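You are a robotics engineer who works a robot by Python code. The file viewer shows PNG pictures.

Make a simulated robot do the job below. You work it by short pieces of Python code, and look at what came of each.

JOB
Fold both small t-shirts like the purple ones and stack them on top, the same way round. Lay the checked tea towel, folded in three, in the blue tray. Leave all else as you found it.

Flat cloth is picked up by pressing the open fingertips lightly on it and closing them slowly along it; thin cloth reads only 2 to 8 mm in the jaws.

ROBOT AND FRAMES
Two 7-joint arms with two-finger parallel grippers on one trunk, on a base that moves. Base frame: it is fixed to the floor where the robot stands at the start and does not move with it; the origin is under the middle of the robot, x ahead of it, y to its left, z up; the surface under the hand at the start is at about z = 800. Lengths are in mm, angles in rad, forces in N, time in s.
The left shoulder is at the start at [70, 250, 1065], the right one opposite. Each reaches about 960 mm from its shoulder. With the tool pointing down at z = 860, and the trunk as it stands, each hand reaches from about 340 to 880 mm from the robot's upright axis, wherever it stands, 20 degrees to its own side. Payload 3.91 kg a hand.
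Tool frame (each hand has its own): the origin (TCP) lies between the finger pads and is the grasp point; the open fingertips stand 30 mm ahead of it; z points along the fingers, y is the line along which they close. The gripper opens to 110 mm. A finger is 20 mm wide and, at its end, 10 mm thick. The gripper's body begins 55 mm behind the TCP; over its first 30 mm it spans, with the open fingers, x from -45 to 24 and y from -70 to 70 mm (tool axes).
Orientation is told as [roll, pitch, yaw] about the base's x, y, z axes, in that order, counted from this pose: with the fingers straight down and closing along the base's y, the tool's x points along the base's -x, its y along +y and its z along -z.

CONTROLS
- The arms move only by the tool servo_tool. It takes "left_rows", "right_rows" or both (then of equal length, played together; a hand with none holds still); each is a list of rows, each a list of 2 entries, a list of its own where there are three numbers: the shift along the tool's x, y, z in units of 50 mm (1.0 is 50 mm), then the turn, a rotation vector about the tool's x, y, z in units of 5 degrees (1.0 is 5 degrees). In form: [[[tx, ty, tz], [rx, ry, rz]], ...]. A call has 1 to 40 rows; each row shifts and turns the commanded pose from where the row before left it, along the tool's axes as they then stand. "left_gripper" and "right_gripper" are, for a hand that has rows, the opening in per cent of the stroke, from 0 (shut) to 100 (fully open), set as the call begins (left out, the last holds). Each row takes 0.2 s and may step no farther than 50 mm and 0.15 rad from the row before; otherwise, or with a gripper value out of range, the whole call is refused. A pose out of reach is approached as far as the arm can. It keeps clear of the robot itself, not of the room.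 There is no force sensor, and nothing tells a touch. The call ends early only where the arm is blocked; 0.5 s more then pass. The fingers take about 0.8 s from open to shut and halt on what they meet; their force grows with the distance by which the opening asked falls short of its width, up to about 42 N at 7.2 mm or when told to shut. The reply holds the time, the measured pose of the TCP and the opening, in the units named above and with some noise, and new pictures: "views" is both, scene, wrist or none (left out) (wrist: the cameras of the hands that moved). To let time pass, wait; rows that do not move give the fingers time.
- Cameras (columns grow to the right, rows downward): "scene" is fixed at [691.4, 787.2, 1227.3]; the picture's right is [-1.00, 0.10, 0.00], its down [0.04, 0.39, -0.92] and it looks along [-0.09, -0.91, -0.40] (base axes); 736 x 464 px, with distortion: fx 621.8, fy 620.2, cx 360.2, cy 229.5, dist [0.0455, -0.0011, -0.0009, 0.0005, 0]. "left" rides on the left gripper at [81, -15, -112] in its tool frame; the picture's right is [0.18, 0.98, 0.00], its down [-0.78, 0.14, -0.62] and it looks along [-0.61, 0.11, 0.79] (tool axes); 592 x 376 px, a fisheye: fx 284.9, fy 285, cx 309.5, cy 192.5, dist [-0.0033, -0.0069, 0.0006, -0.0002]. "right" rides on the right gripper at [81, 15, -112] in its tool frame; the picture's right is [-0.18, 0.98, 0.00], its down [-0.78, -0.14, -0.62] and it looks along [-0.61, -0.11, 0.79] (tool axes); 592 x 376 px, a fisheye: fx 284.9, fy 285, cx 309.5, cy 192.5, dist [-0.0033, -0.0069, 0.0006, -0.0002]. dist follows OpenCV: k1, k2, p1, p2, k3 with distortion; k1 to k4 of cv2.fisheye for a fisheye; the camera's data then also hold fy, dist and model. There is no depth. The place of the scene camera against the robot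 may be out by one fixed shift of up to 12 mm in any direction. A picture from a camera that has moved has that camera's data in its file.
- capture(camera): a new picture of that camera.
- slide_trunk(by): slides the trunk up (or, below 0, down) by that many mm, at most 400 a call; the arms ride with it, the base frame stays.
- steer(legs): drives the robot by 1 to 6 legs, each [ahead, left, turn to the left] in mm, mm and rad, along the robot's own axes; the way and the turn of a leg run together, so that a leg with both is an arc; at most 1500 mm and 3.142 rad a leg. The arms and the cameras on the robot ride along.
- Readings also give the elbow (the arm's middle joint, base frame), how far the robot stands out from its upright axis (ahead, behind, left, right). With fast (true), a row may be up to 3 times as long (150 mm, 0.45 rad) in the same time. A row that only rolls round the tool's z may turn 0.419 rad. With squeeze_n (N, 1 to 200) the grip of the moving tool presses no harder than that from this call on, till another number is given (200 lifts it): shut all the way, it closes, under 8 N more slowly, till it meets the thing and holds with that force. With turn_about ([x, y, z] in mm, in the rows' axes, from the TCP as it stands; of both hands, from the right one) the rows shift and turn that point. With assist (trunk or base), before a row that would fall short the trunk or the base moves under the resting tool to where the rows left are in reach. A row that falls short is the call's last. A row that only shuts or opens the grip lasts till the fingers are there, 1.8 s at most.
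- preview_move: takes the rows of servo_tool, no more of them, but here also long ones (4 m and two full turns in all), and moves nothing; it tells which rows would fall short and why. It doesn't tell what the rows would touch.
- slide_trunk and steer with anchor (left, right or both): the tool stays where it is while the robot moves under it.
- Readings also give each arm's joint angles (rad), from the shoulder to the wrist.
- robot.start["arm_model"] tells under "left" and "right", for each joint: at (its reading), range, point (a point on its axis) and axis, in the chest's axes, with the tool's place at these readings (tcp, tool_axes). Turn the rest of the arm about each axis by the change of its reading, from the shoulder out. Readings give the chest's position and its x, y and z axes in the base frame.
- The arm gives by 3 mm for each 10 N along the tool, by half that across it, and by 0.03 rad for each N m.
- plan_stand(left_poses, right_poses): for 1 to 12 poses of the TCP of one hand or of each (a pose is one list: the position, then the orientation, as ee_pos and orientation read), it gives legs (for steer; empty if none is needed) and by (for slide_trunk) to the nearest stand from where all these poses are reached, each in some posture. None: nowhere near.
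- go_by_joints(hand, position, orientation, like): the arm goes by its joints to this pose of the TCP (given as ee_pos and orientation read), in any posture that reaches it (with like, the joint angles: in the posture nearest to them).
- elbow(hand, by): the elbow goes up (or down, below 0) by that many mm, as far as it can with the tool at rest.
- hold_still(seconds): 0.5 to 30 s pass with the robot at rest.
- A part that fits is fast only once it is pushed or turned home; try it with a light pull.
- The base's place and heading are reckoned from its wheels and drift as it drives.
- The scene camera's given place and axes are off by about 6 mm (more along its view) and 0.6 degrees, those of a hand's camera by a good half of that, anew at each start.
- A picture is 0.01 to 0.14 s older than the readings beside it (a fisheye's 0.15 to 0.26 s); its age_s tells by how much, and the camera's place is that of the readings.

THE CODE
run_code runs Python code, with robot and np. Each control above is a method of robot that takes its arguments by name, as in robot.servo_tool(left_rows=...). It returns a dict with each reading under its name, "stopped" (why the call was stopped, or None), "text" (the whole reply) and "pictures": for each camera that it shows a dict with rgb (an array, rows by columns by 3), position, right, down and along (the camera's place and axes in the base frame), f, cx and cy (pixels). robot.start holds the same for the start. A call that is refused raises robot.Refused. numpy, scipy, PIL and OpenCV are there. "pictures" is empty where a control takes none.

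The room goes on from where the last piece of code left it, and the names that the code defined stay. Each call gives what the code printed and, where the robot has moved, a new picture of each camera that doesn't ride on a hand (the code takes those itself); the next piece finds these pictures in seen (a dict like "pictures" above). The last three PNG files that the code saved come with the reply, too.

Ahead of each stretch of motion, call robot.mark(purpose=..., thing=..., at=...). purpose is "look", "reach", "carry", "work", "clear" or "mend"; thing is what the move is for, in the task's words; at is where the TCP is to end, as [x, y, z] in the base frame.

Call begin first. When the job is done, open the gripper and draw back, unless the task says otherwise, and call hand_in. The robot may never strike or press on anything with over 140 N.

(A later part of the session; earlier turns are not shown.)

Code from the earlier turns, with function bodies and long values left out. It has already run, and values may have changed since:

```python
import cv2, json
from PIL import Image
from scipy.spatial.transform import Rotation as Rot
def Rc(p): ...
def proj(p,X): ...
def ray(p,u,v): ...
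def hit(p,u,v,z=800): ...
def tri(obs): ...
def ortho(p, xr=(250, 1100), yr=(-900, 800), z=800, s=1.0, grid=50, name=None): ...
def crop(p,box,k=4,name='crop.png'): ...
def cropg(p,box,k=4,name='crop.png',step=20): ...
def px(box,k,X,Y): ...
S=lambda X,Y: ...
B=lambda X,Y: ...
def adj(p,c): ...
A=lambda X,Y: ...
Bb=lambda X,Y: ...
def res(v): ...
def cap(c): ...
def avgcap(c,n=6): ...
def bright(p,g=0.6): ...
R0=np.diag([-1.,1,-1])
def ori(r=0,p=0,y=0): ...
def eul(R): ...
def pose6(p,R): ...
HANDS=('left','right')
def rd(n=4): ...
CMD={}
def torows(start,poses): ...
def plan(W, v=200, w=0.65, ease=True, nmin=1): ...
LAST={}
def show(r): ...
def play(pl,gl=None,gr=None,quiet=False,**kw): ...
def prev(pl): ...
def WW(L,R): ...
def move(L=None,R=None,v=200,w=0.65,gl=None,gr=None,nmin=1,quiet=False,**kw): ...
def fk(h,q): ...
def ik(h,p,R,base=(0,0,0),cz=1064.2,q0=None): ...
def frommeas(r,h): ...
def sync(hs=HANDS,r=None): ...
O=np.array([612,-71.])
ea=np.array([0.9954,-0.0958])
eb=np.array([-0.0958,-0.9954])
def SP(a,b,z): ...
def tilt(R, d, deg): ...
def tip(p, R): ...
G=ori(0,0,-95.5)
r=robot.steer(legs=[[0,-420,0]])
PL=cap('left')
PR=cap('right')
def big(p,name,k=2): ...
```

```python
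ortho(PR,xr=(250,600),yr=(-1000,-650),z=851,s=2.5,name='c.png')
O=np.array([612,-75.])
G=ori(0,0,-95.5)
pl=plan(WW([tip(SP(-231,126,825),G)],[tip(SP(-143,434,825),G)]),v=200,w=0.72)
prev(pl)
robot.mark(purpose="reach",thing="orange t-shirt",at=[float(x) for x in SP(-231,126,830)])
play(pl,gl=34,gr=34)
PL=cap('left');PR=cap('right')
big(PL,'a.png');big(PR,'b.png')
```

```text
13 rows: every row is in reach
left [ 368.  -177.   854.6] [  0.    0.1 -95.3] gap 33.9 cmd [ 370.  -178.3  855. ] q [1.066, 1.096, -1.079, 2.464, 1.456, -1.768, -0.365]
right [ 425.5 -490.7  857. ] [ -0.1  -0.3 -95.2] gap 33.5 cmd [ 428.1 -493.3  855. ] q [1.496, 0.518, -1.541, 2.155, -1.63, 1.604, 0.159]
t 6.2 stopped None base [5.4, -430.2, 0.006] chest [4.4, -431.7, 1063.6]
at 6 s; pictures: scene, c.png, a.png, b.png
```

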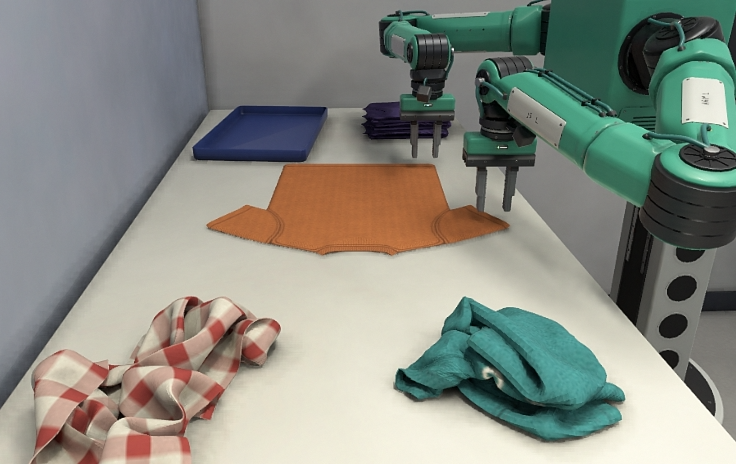

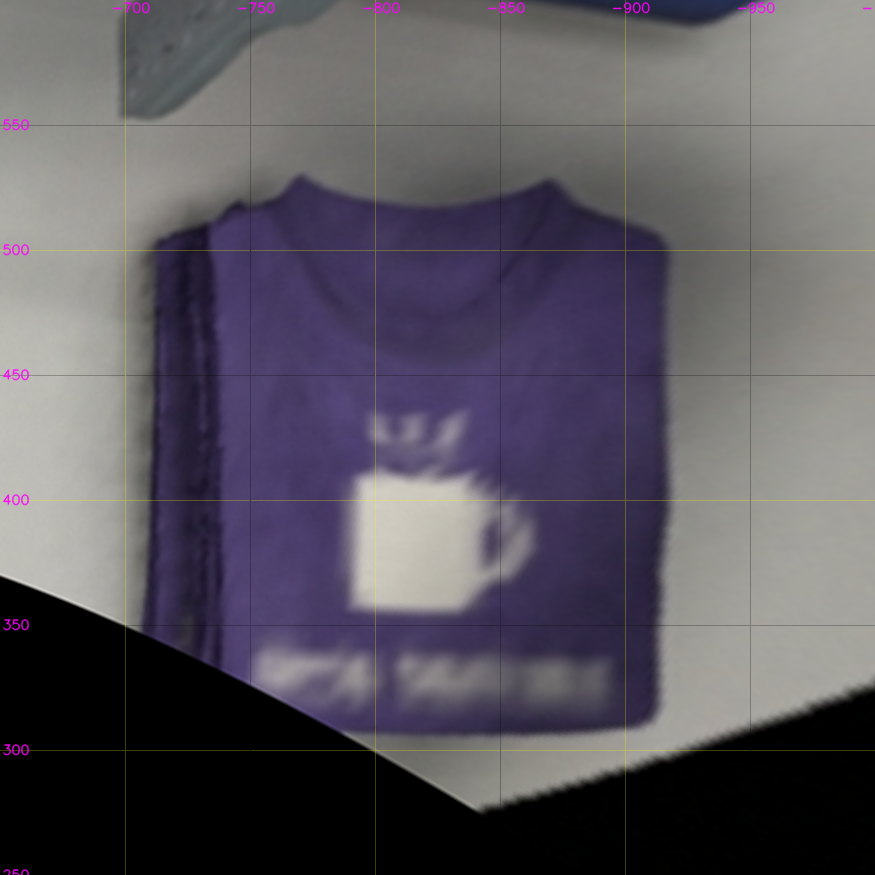

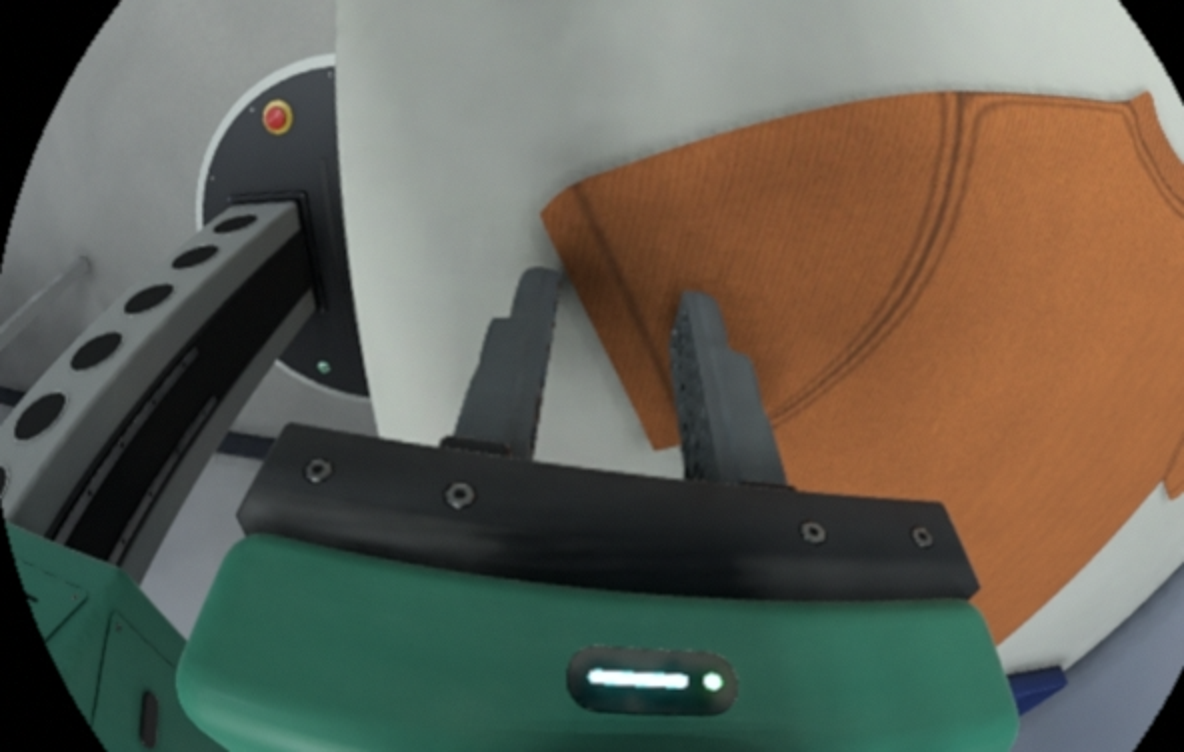

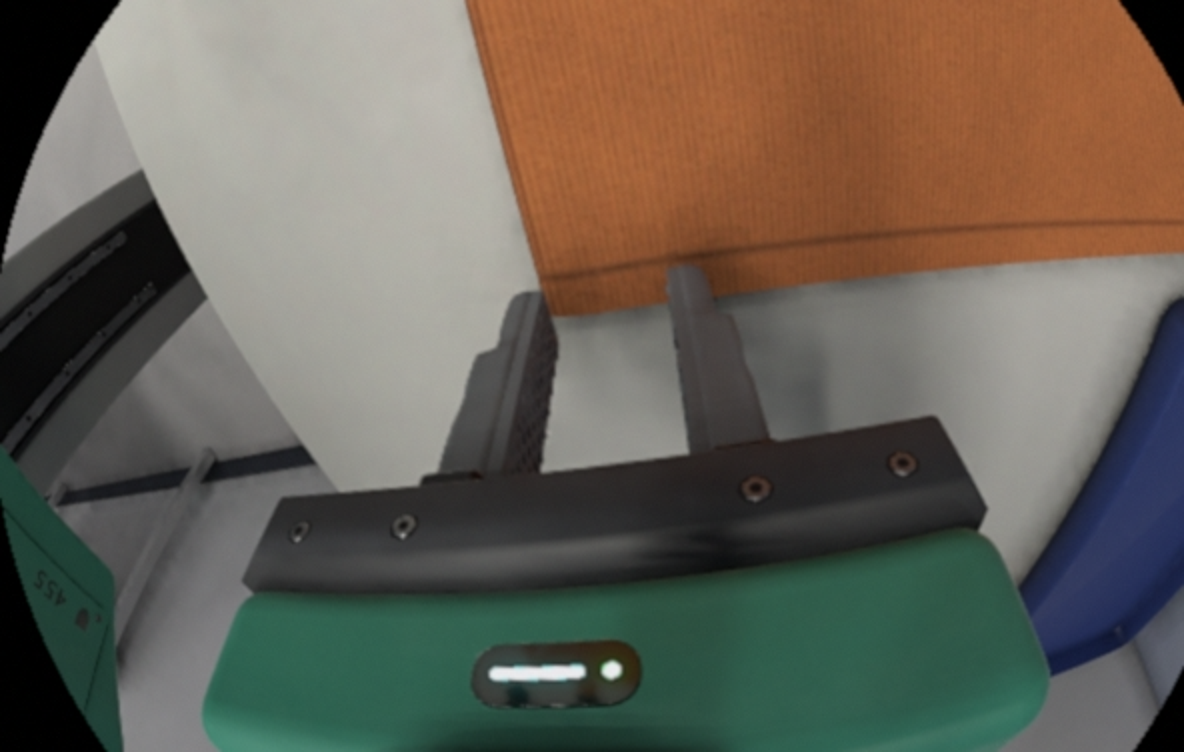

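```python
def foot(p,pose,gap,z=803,im=None,k=2):
    if im is None: im=cv2.resize(p['rgb'],None,fx=k,fy=k,interpolation=cv2.INTER_CUBIC)
    T,R=pose; c=T+30*R[:,2]
    for s in (-1,1):
        q=[c+R[:,0]*dx+R[:,1]*s*(gap/2+dy) for dx,dy in ((-10,0),(10,0),(10,10),(-10,10))]
        q=np.array(q)
        if z is not None: q[:,2]=z
        u=(proj(p,q)+0.5)*k; cv2.polylines(im,[u.round().astype(np.int32)],True,(0,255,255),1,cv2.LINE_AA)
    return im
sync()
a=foot(PL,CMD['left'],34); a=foot(PL,CMD['left'],34,None,a); b=foot(PR,CMD['right'],34); b=foot(PR,CMD['right'],34,None,b)
Image.fromarray(np.hstack([a[100:450,420:820],b[100:450,420:820]])).resize((1600,700)).save('a.png')
def sh(X): return np.array([(X[:2]-O)@ea,(X[:2]-O)@eb]).round(1)
print(sh(hit(PL,541/2,214/2,803)),sh(hit(PL,655/2,450/2,803)),sh(hit(PL,960/2,92/2,803)),sh(hit(PR,552/2,316/2,803)),sh(hit(PR,468/2,0,803)))
print(sh(CMD['left'][0]),sh(CMD['right'][0]))
```

```text
[-260.4  108.5] [-204.4  200.3] [-140.7   36.5] [-168.3  443.3] [-168.3  336.2]
[-233.1  124.9] [-145.8  431.7]
at 6 s; pictures: a.png
```

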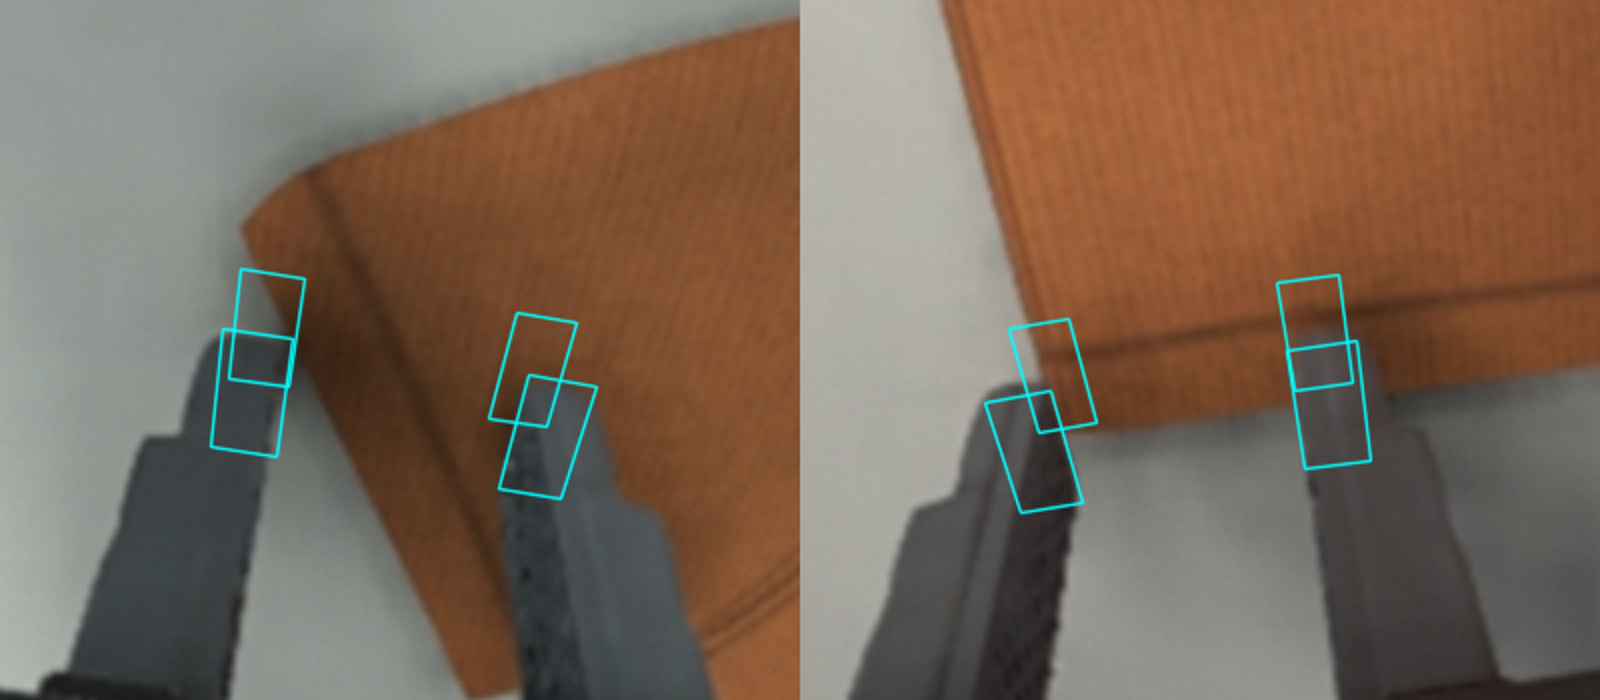

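```python
r=move(L=[tip(SP(-229,122,810),G),tip(SP(-229,122,799),G)],R=[tip(SP(-144,426,810),G),tip(SP(-144,426,799),G)],v=[60,25])
PL=cap('left');PR=cap('right')
def pair(name='a.png',box=(50,260,170,450),k=3):
    ims=[cv2.resize(p['rgb'][box[0]:box[1],box[2]:box[3]],None,fx=k,fy=k,interpolation=cv2.INTER_CUBIC) for p in (PL,PR)]
    Image.fromarray(np.hstack(ims)).save(name)
pair()
```

```text
left [ 371.8 -174.2  833.3] [ -0.1  -0.1 -95.9] gap 33.9 cmd [ 372.4 -174.5  829. ] q [1.018, 1.107, -1.108, 2.445, 1.384, -1.728, -0.407]
right [ 431.3 -485.7  831.6] [  0.2   0.2 -95.8] gap 33.5 cmd [ 427.9 -485.2  829. ] q [1.454, 0.511, -1.571, 2.135, -1.693, 1.573, 0.159]
t 7.5 stopped None base [5.4, -430.2, 0.006] chest [3.2, -431.9, 1064.8]
at 7 s; pictures: scene, a.png
```

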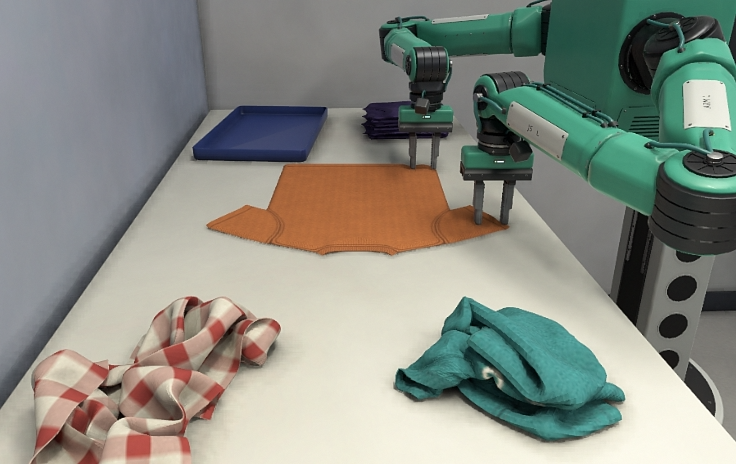

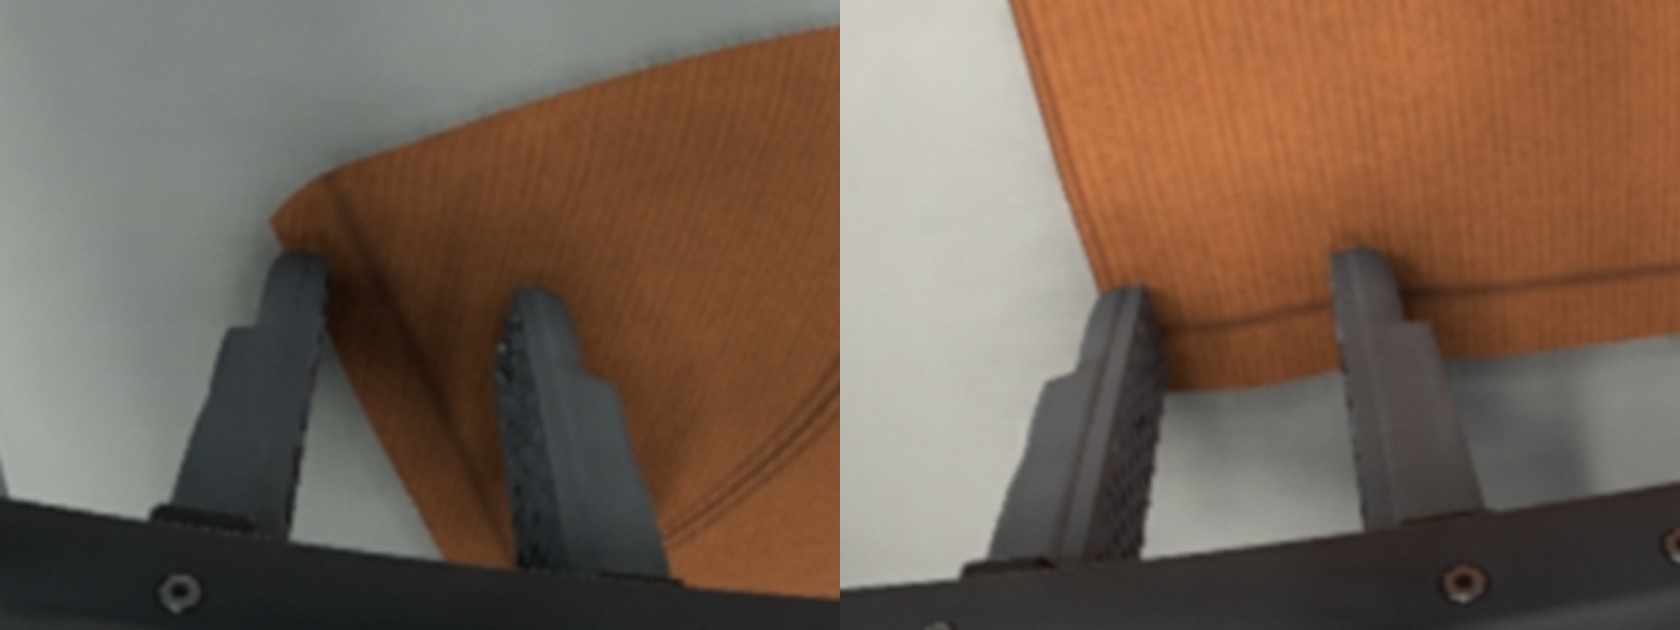

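```python
robot.mark(purpose="work",thing="orange t-shirt",at=[float(x) for x in SP(30,122,840)])
r=move(L=[tip(SP(-229+14,122,799.5),G)],R=[tip(SP(-144+14,426,799.5),G)],v=14,gl=0,gr=0,squeeze_n=30)
PL=cap('left');PR=cap('right');pair()
```

```text
left [ 385.7 -174.8  832.4] [ -0.2  -0.2 -95.9] gap 3.0 cmd [ 386.3 -175.8  829.5] q [1.026, 1.084, -1.105, 2.403, 1.388, -1.733, -0.428]
right [ 441.3 -486.9  832.3] [  0.1   0.1 -95.7] gap 3.9 cmd [ 441.8 -486.6  829.5] q [1.457, 0.51, -1.567, 2.103, -1.684, 1.573, 0.124]
t 9.4 stopped None base [5.4, -430.2, 0.006] chest [3.4, -431.7, 1064.3]
at 9 s; pictures: scene, a.png
```

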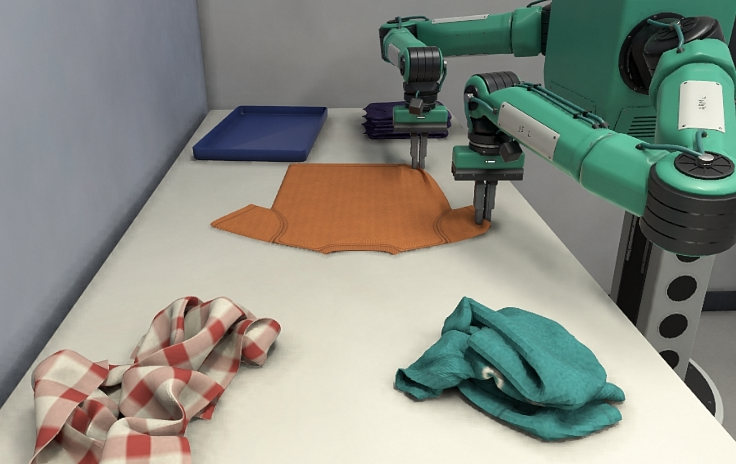

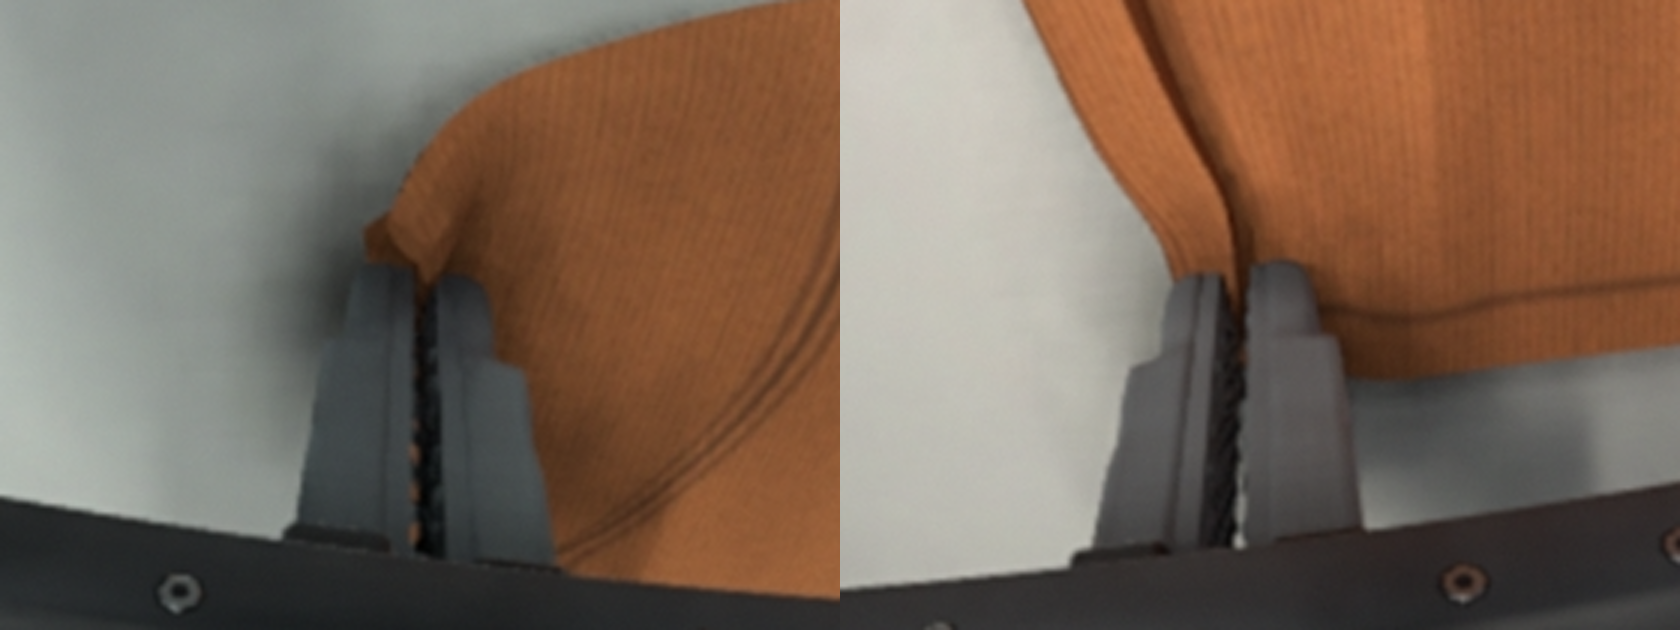

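```python
PS=cap('scene')
def sortho(p,ar=(-300,300),br=(-60,520),z=803,s=2,name=None,lines=(-90,0,90)):
    # shirt frame view: up=+a, right=+b
    As=np.arange(ar[1],ar[0],-1/s); Bs=np.arange(br[0],br[1],1/s); Bg,Ag=np.meshgrid(Bs,As)
    X=np.dstack([O[0]+Ag*ea[0]+Bg*eb[0],O[1]+Ag*ea[1]+Bg*eb[1],np.full_like(Ag,z)])
    U=proj(p,X).astype(np.float32); im=cv2.remap(p['rgb'],U[...,0],U[...,1],cv2.INTER_CUBIC); ov=im.copy()
    for a in range(-400,401,50):
        r=int((ar[1]-a)*s); cv2.line(ov,(0,r),(im.shape[1],r),(0,0,0),1)
    for b in range(-200,801,50):
        c=int((b-br[0])*s); cv2.line(ov,(c,0),(c,im.shape[0]),(0,0,0),1)
    im=cv2.addWeighted(im,0.8,ov,0.2,0)
    for a in lines:
        r=int((ar[1]-a)*s); cv2.line(im,(0,r),(im.shape[1],r),(0,255,255),1)
    for a in range(-400,401,50): cv2.putText(im,str(a),(2,int((ar[1]-a)*s)+4),0,0.45,(255,0,255),1,cv2.LINE_AA)
    for b in range(-200,801,50): cv2.putText(im,str(b),(int((b-br[0])*s)-12,12),0,0.45,(255,0,255),1,cv2.LINE_AA)
    if name: Image.fromarray(im).save(name)
    return im
sortho(PS,name='a.png')
```

```text
at 10 s; pictures: a.png
```

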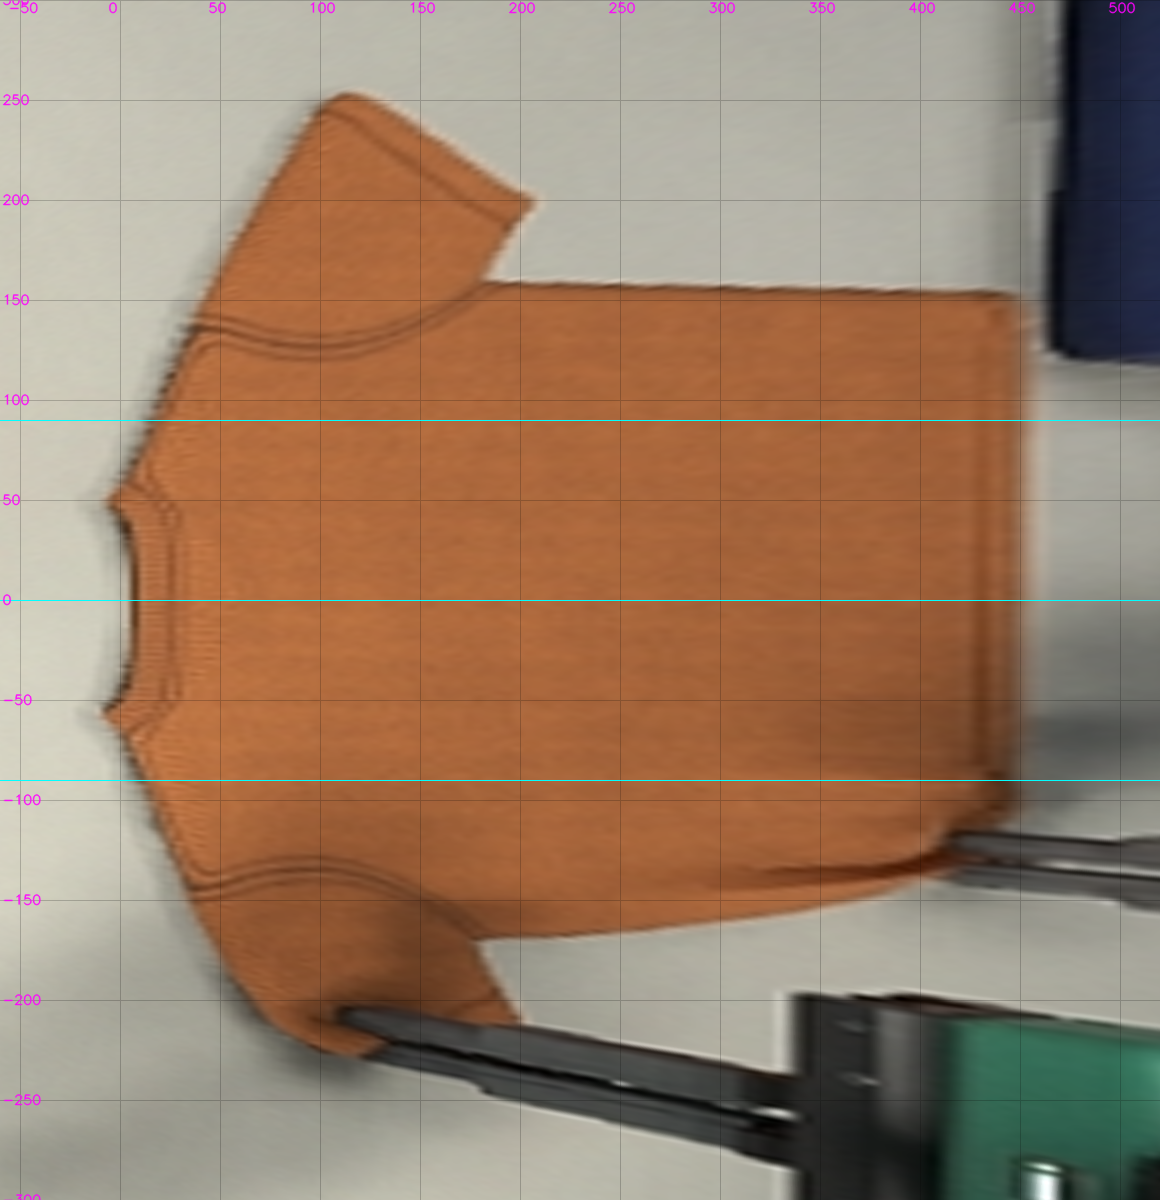

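```python
def setframe(o,ang_deg):
    global O,ea,eb,G
    O=np.array(o,float); t=np.radians(ang_deg); ea=np.array([np.cos(t),np.sin(t)]); eb=np.array([np.sin(t),-np.cos(t)]); G=ori(0,0,ang_deg-90)
setframe(O-4*ea,-6.5)
print(sh(CMD['left'][0]),sh(CMD['right'][0]))
tl=[0,5,12,20,28,35]
Lp=[(-192,848),(-145,892),(-88,906),(-32,890),(8,852),(28,818)]
Rp=[(-116,814),(-106,827),(-90,833),(-75,831),(-65,824),(-59,817)]
pl=plan(WW([tip(SP(a,122,z),tilt(G,-ea,t)) for (a,z),t in zip(Lp,tl)],[tip(SP(a,427,z),tilt(G,-ea,t)) for (a,z),t in zip(Rp,tl)]),v=130)
prev(pl); play(pl)
PS=cap('scene');PL=cap('left');PR=cap('right')
sortho(PS,name='a.png'); big(PL,'b.png'); big(PR,'c.png')
```

```text
[-208.8  125.7] [-118.5  428.1]
15 rows: every row is in reach
left [ 639.6 -201.6  844. ] [-35.   -0.1 -96.6] gap 2.9 cmd [ 639.1 -201.   842.6] q [1.627, 0.457, -1.864, 1.107, 2.035, -1.887, -1.051]
right [ 520.1 -496.3  841.6] [-34.7   0.  -96.9] gap 4.1 cmd [ 518.2 -494.1  841.6] q [1.393, 0.435, -1.482, 1.541, -1.159, 1.772, -0.288]
t 13.0 stopped None base [5.4, -430.2, 0.006] chest [5.3, -431.2, 1063.2]
at 13 s; pictures: scene, a.png, b.png, c.png
```

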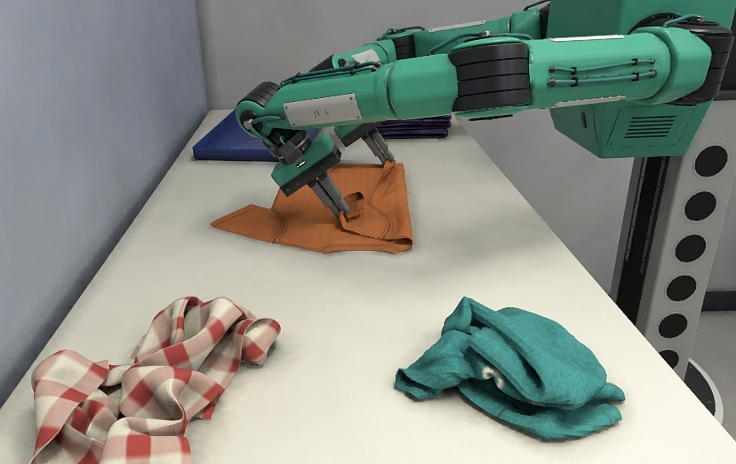

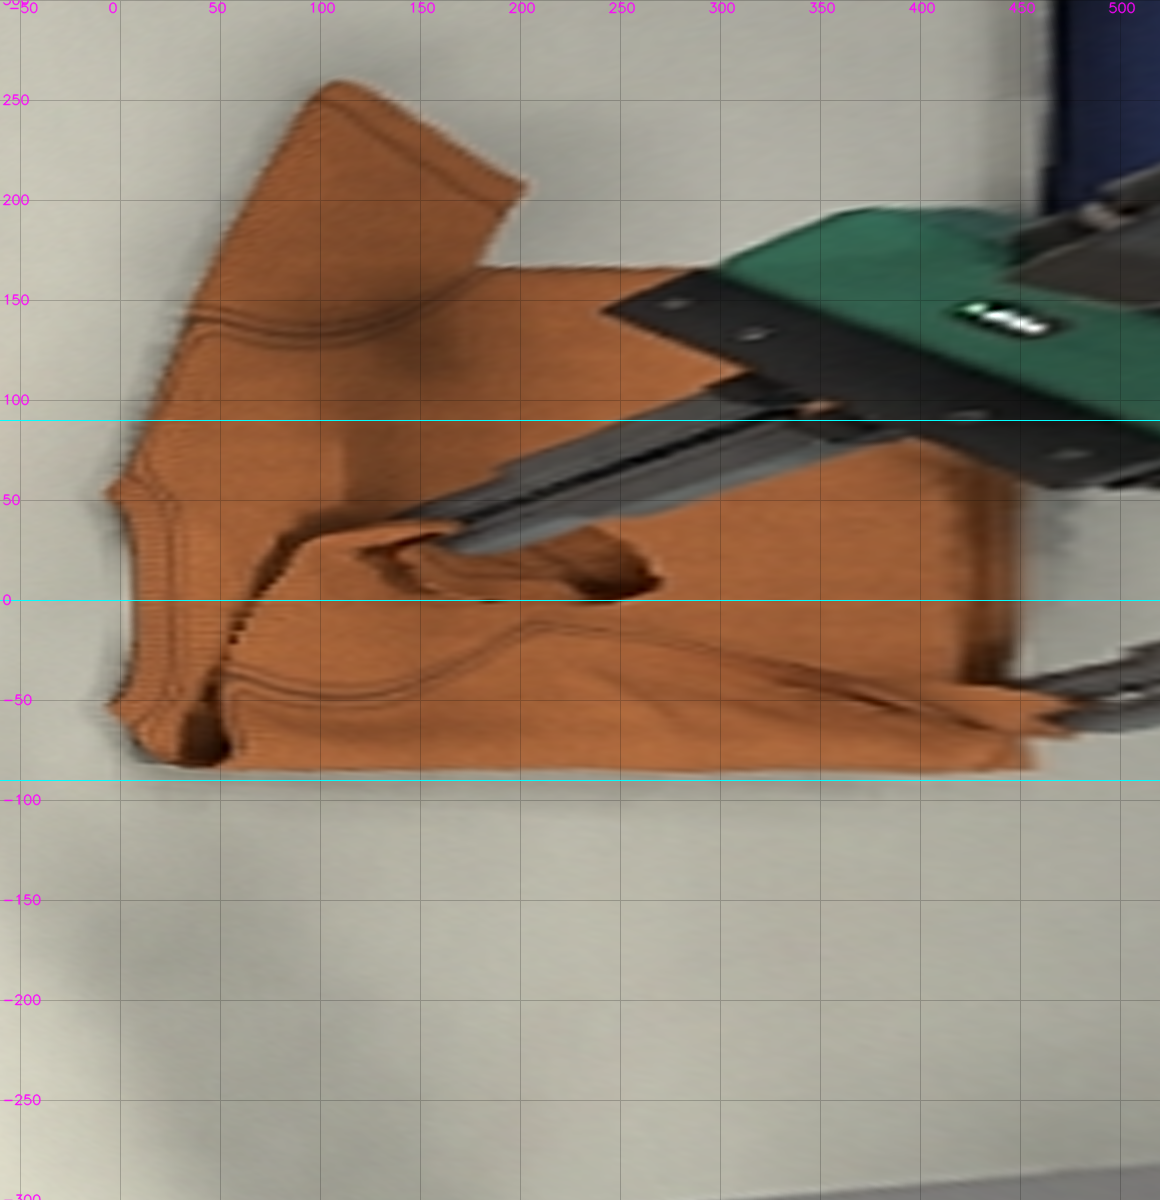

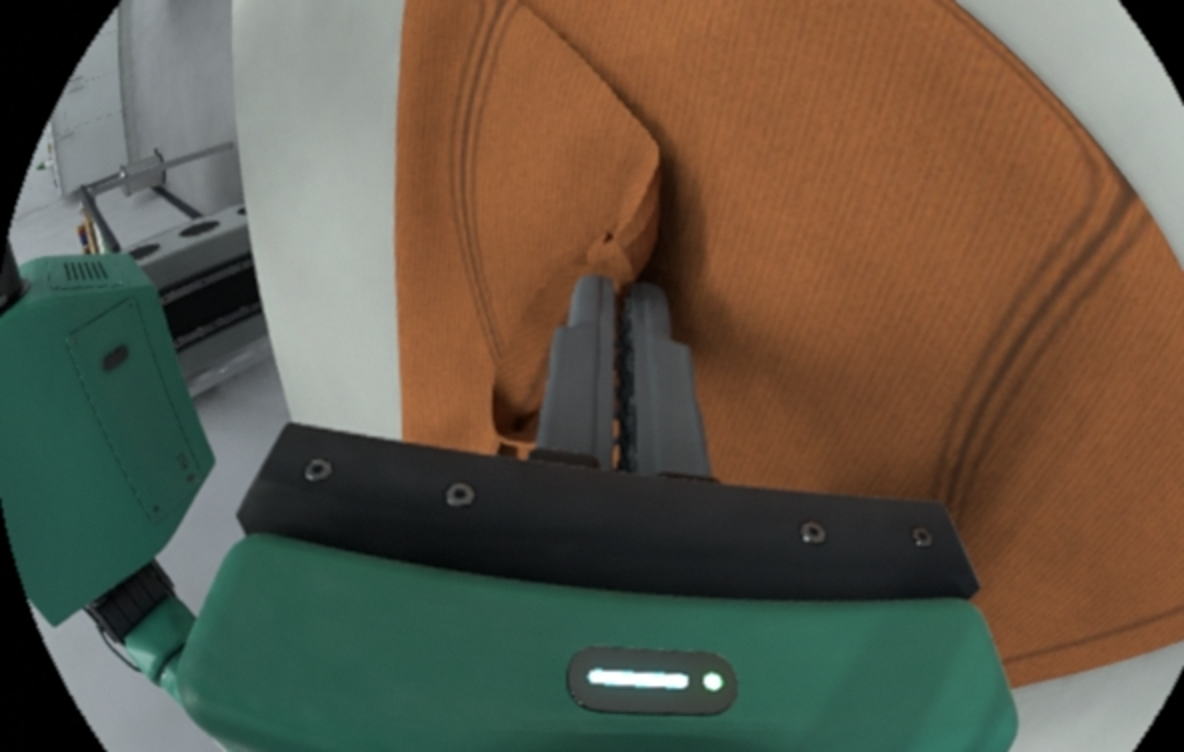

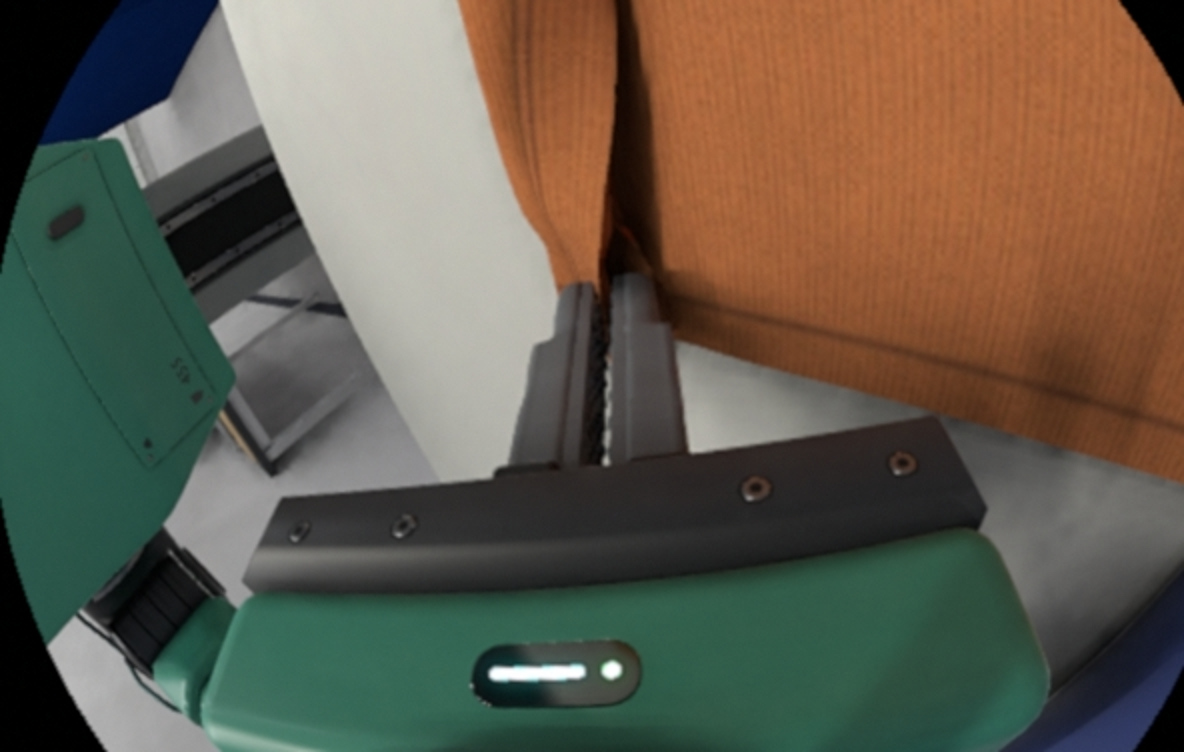

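```python
robot.mark(purpose="clear",thing="orange t-shirt",at=[float(x) for x in SP(75,122,860)])
T35=tilt(G,-ea,35)
r=move(L=[tip(SP(26,122,820),T35)],R=[tip(SP(-60,427,820),T35)],gl=20,gr=20,nmin=2,quiet=True)
robot.mark(purpose="reach",thing="orange t-shirt",at=[float(x) for x in SP(229,122,850)])
pl=plan(WW([tip(SP(62,122,824),tilt(G,-ea,30)),tip(SP(130,122,850),tilt(G,-ea,15)),tip(SP(229,120,820),G)],
           [tip(SP(-25,427,824),tilt(G,-ea,30)),tip(SP(45,427,850),tilt(G,-ea,15)),tip(SP(143,425,820),G)]),v=[90,180,180])
prev(pl); play(pl,gl=34,gr=34)
PS=cap('scene');PL=cap('left');PR=cap('right')
sortho(PS,name='a.png'); Image.fromarray(foot(PL,CMD['left'],34)).save('b.png'); Image.fromarray(foot(PR,CMD['right'],34)).save('c.png')
```

```text
8 rows: every row is in reach
left [ 823.  -222.1  849.6] [ -0.2  -0.2 -96.5] gap 33.9 cmd [ 822.  -219.8  850. ] q [1.607, 0.216, -1.808, 0.585, 1.785, -1.473, -1.333]
right [ 703.5 -518.2  850.2] [  0.1   0.1 -96.6] gap 33.9 cmd [ 702.  -513.1  850. ] q [1.517, 0.347, -1.538, 1.257, -1.627, 1.562, -0.545]
t 16.4 stopped None base [5.4, -430.2, 0.006] chest [7.5, -432.4, 1065.6]
at 16 s; pictures: scene, a.png, b.png, c.png
```

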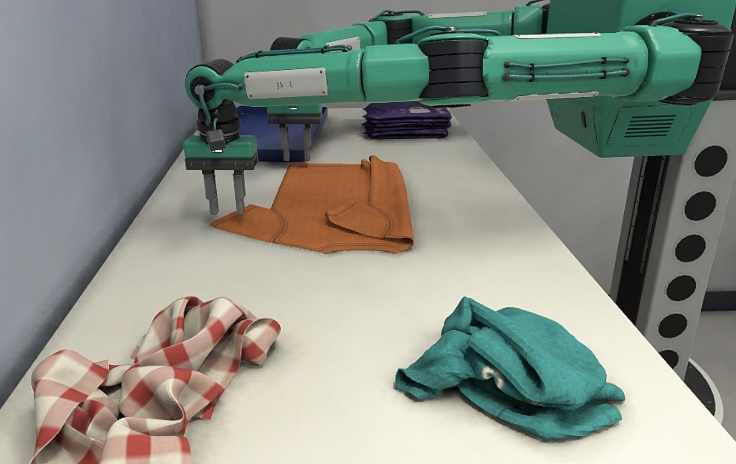

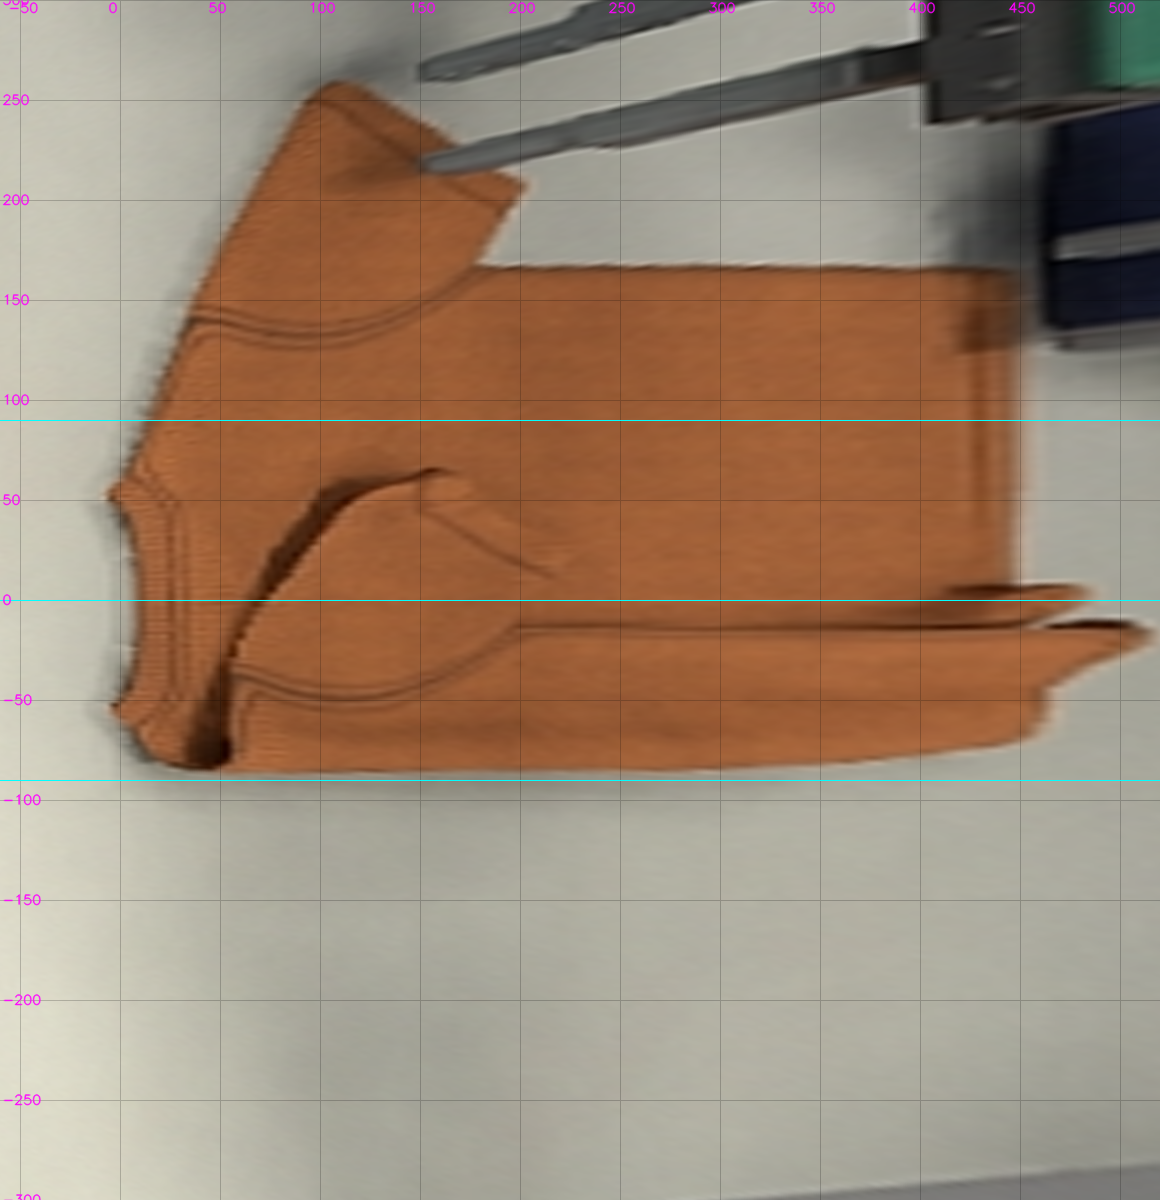

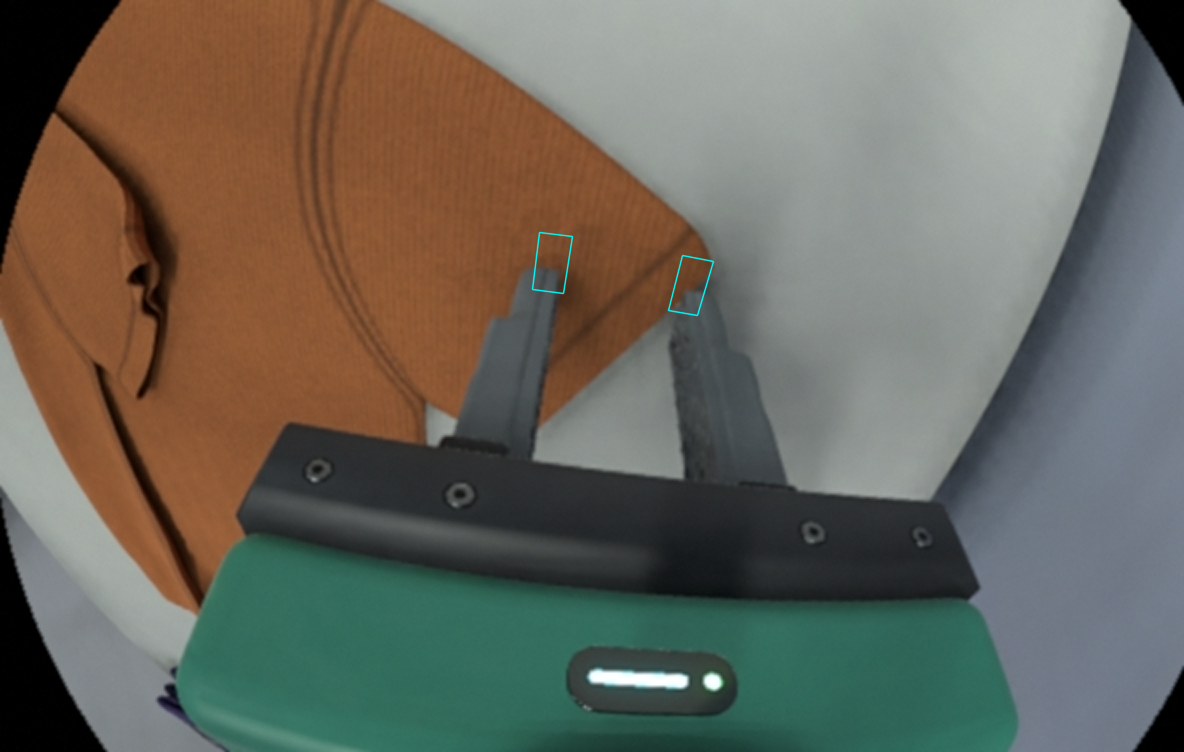

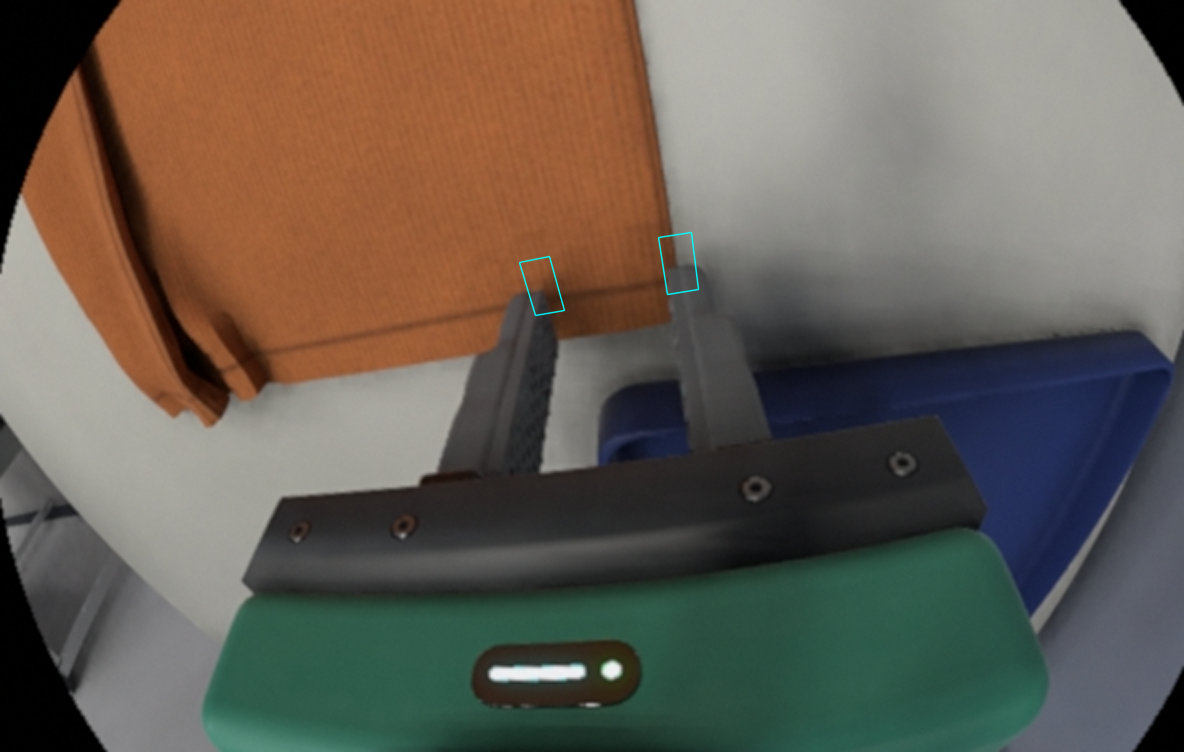

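```python
cropg(bright(PR,0.8),(0,60,200,240),7,'a.png'); cropg(bright(PL,0.8),(0,40,150,240),6,'b.png'); cropg(bright(PS,0.8),(300,145,430,265),9,'c.png',10)
print([sh(hit(PR,u/2,v/2,806)) for u,v in [(676,322),(633,0),(165,408),(20,190)]], [sh(hit(PL,u/2,v/2,803)) for u,v in [(712,258),(428,400)]])
```

```text
[array([161.7, 444.6]), array([164.8, 344.2]), array([-75.9, 442.2]), array([-101.7,  312.9])] [array([255.8, 109.5]), array([166.8, 183.8])]
at 16 s; pictures: a.png, b.png, c.png
```

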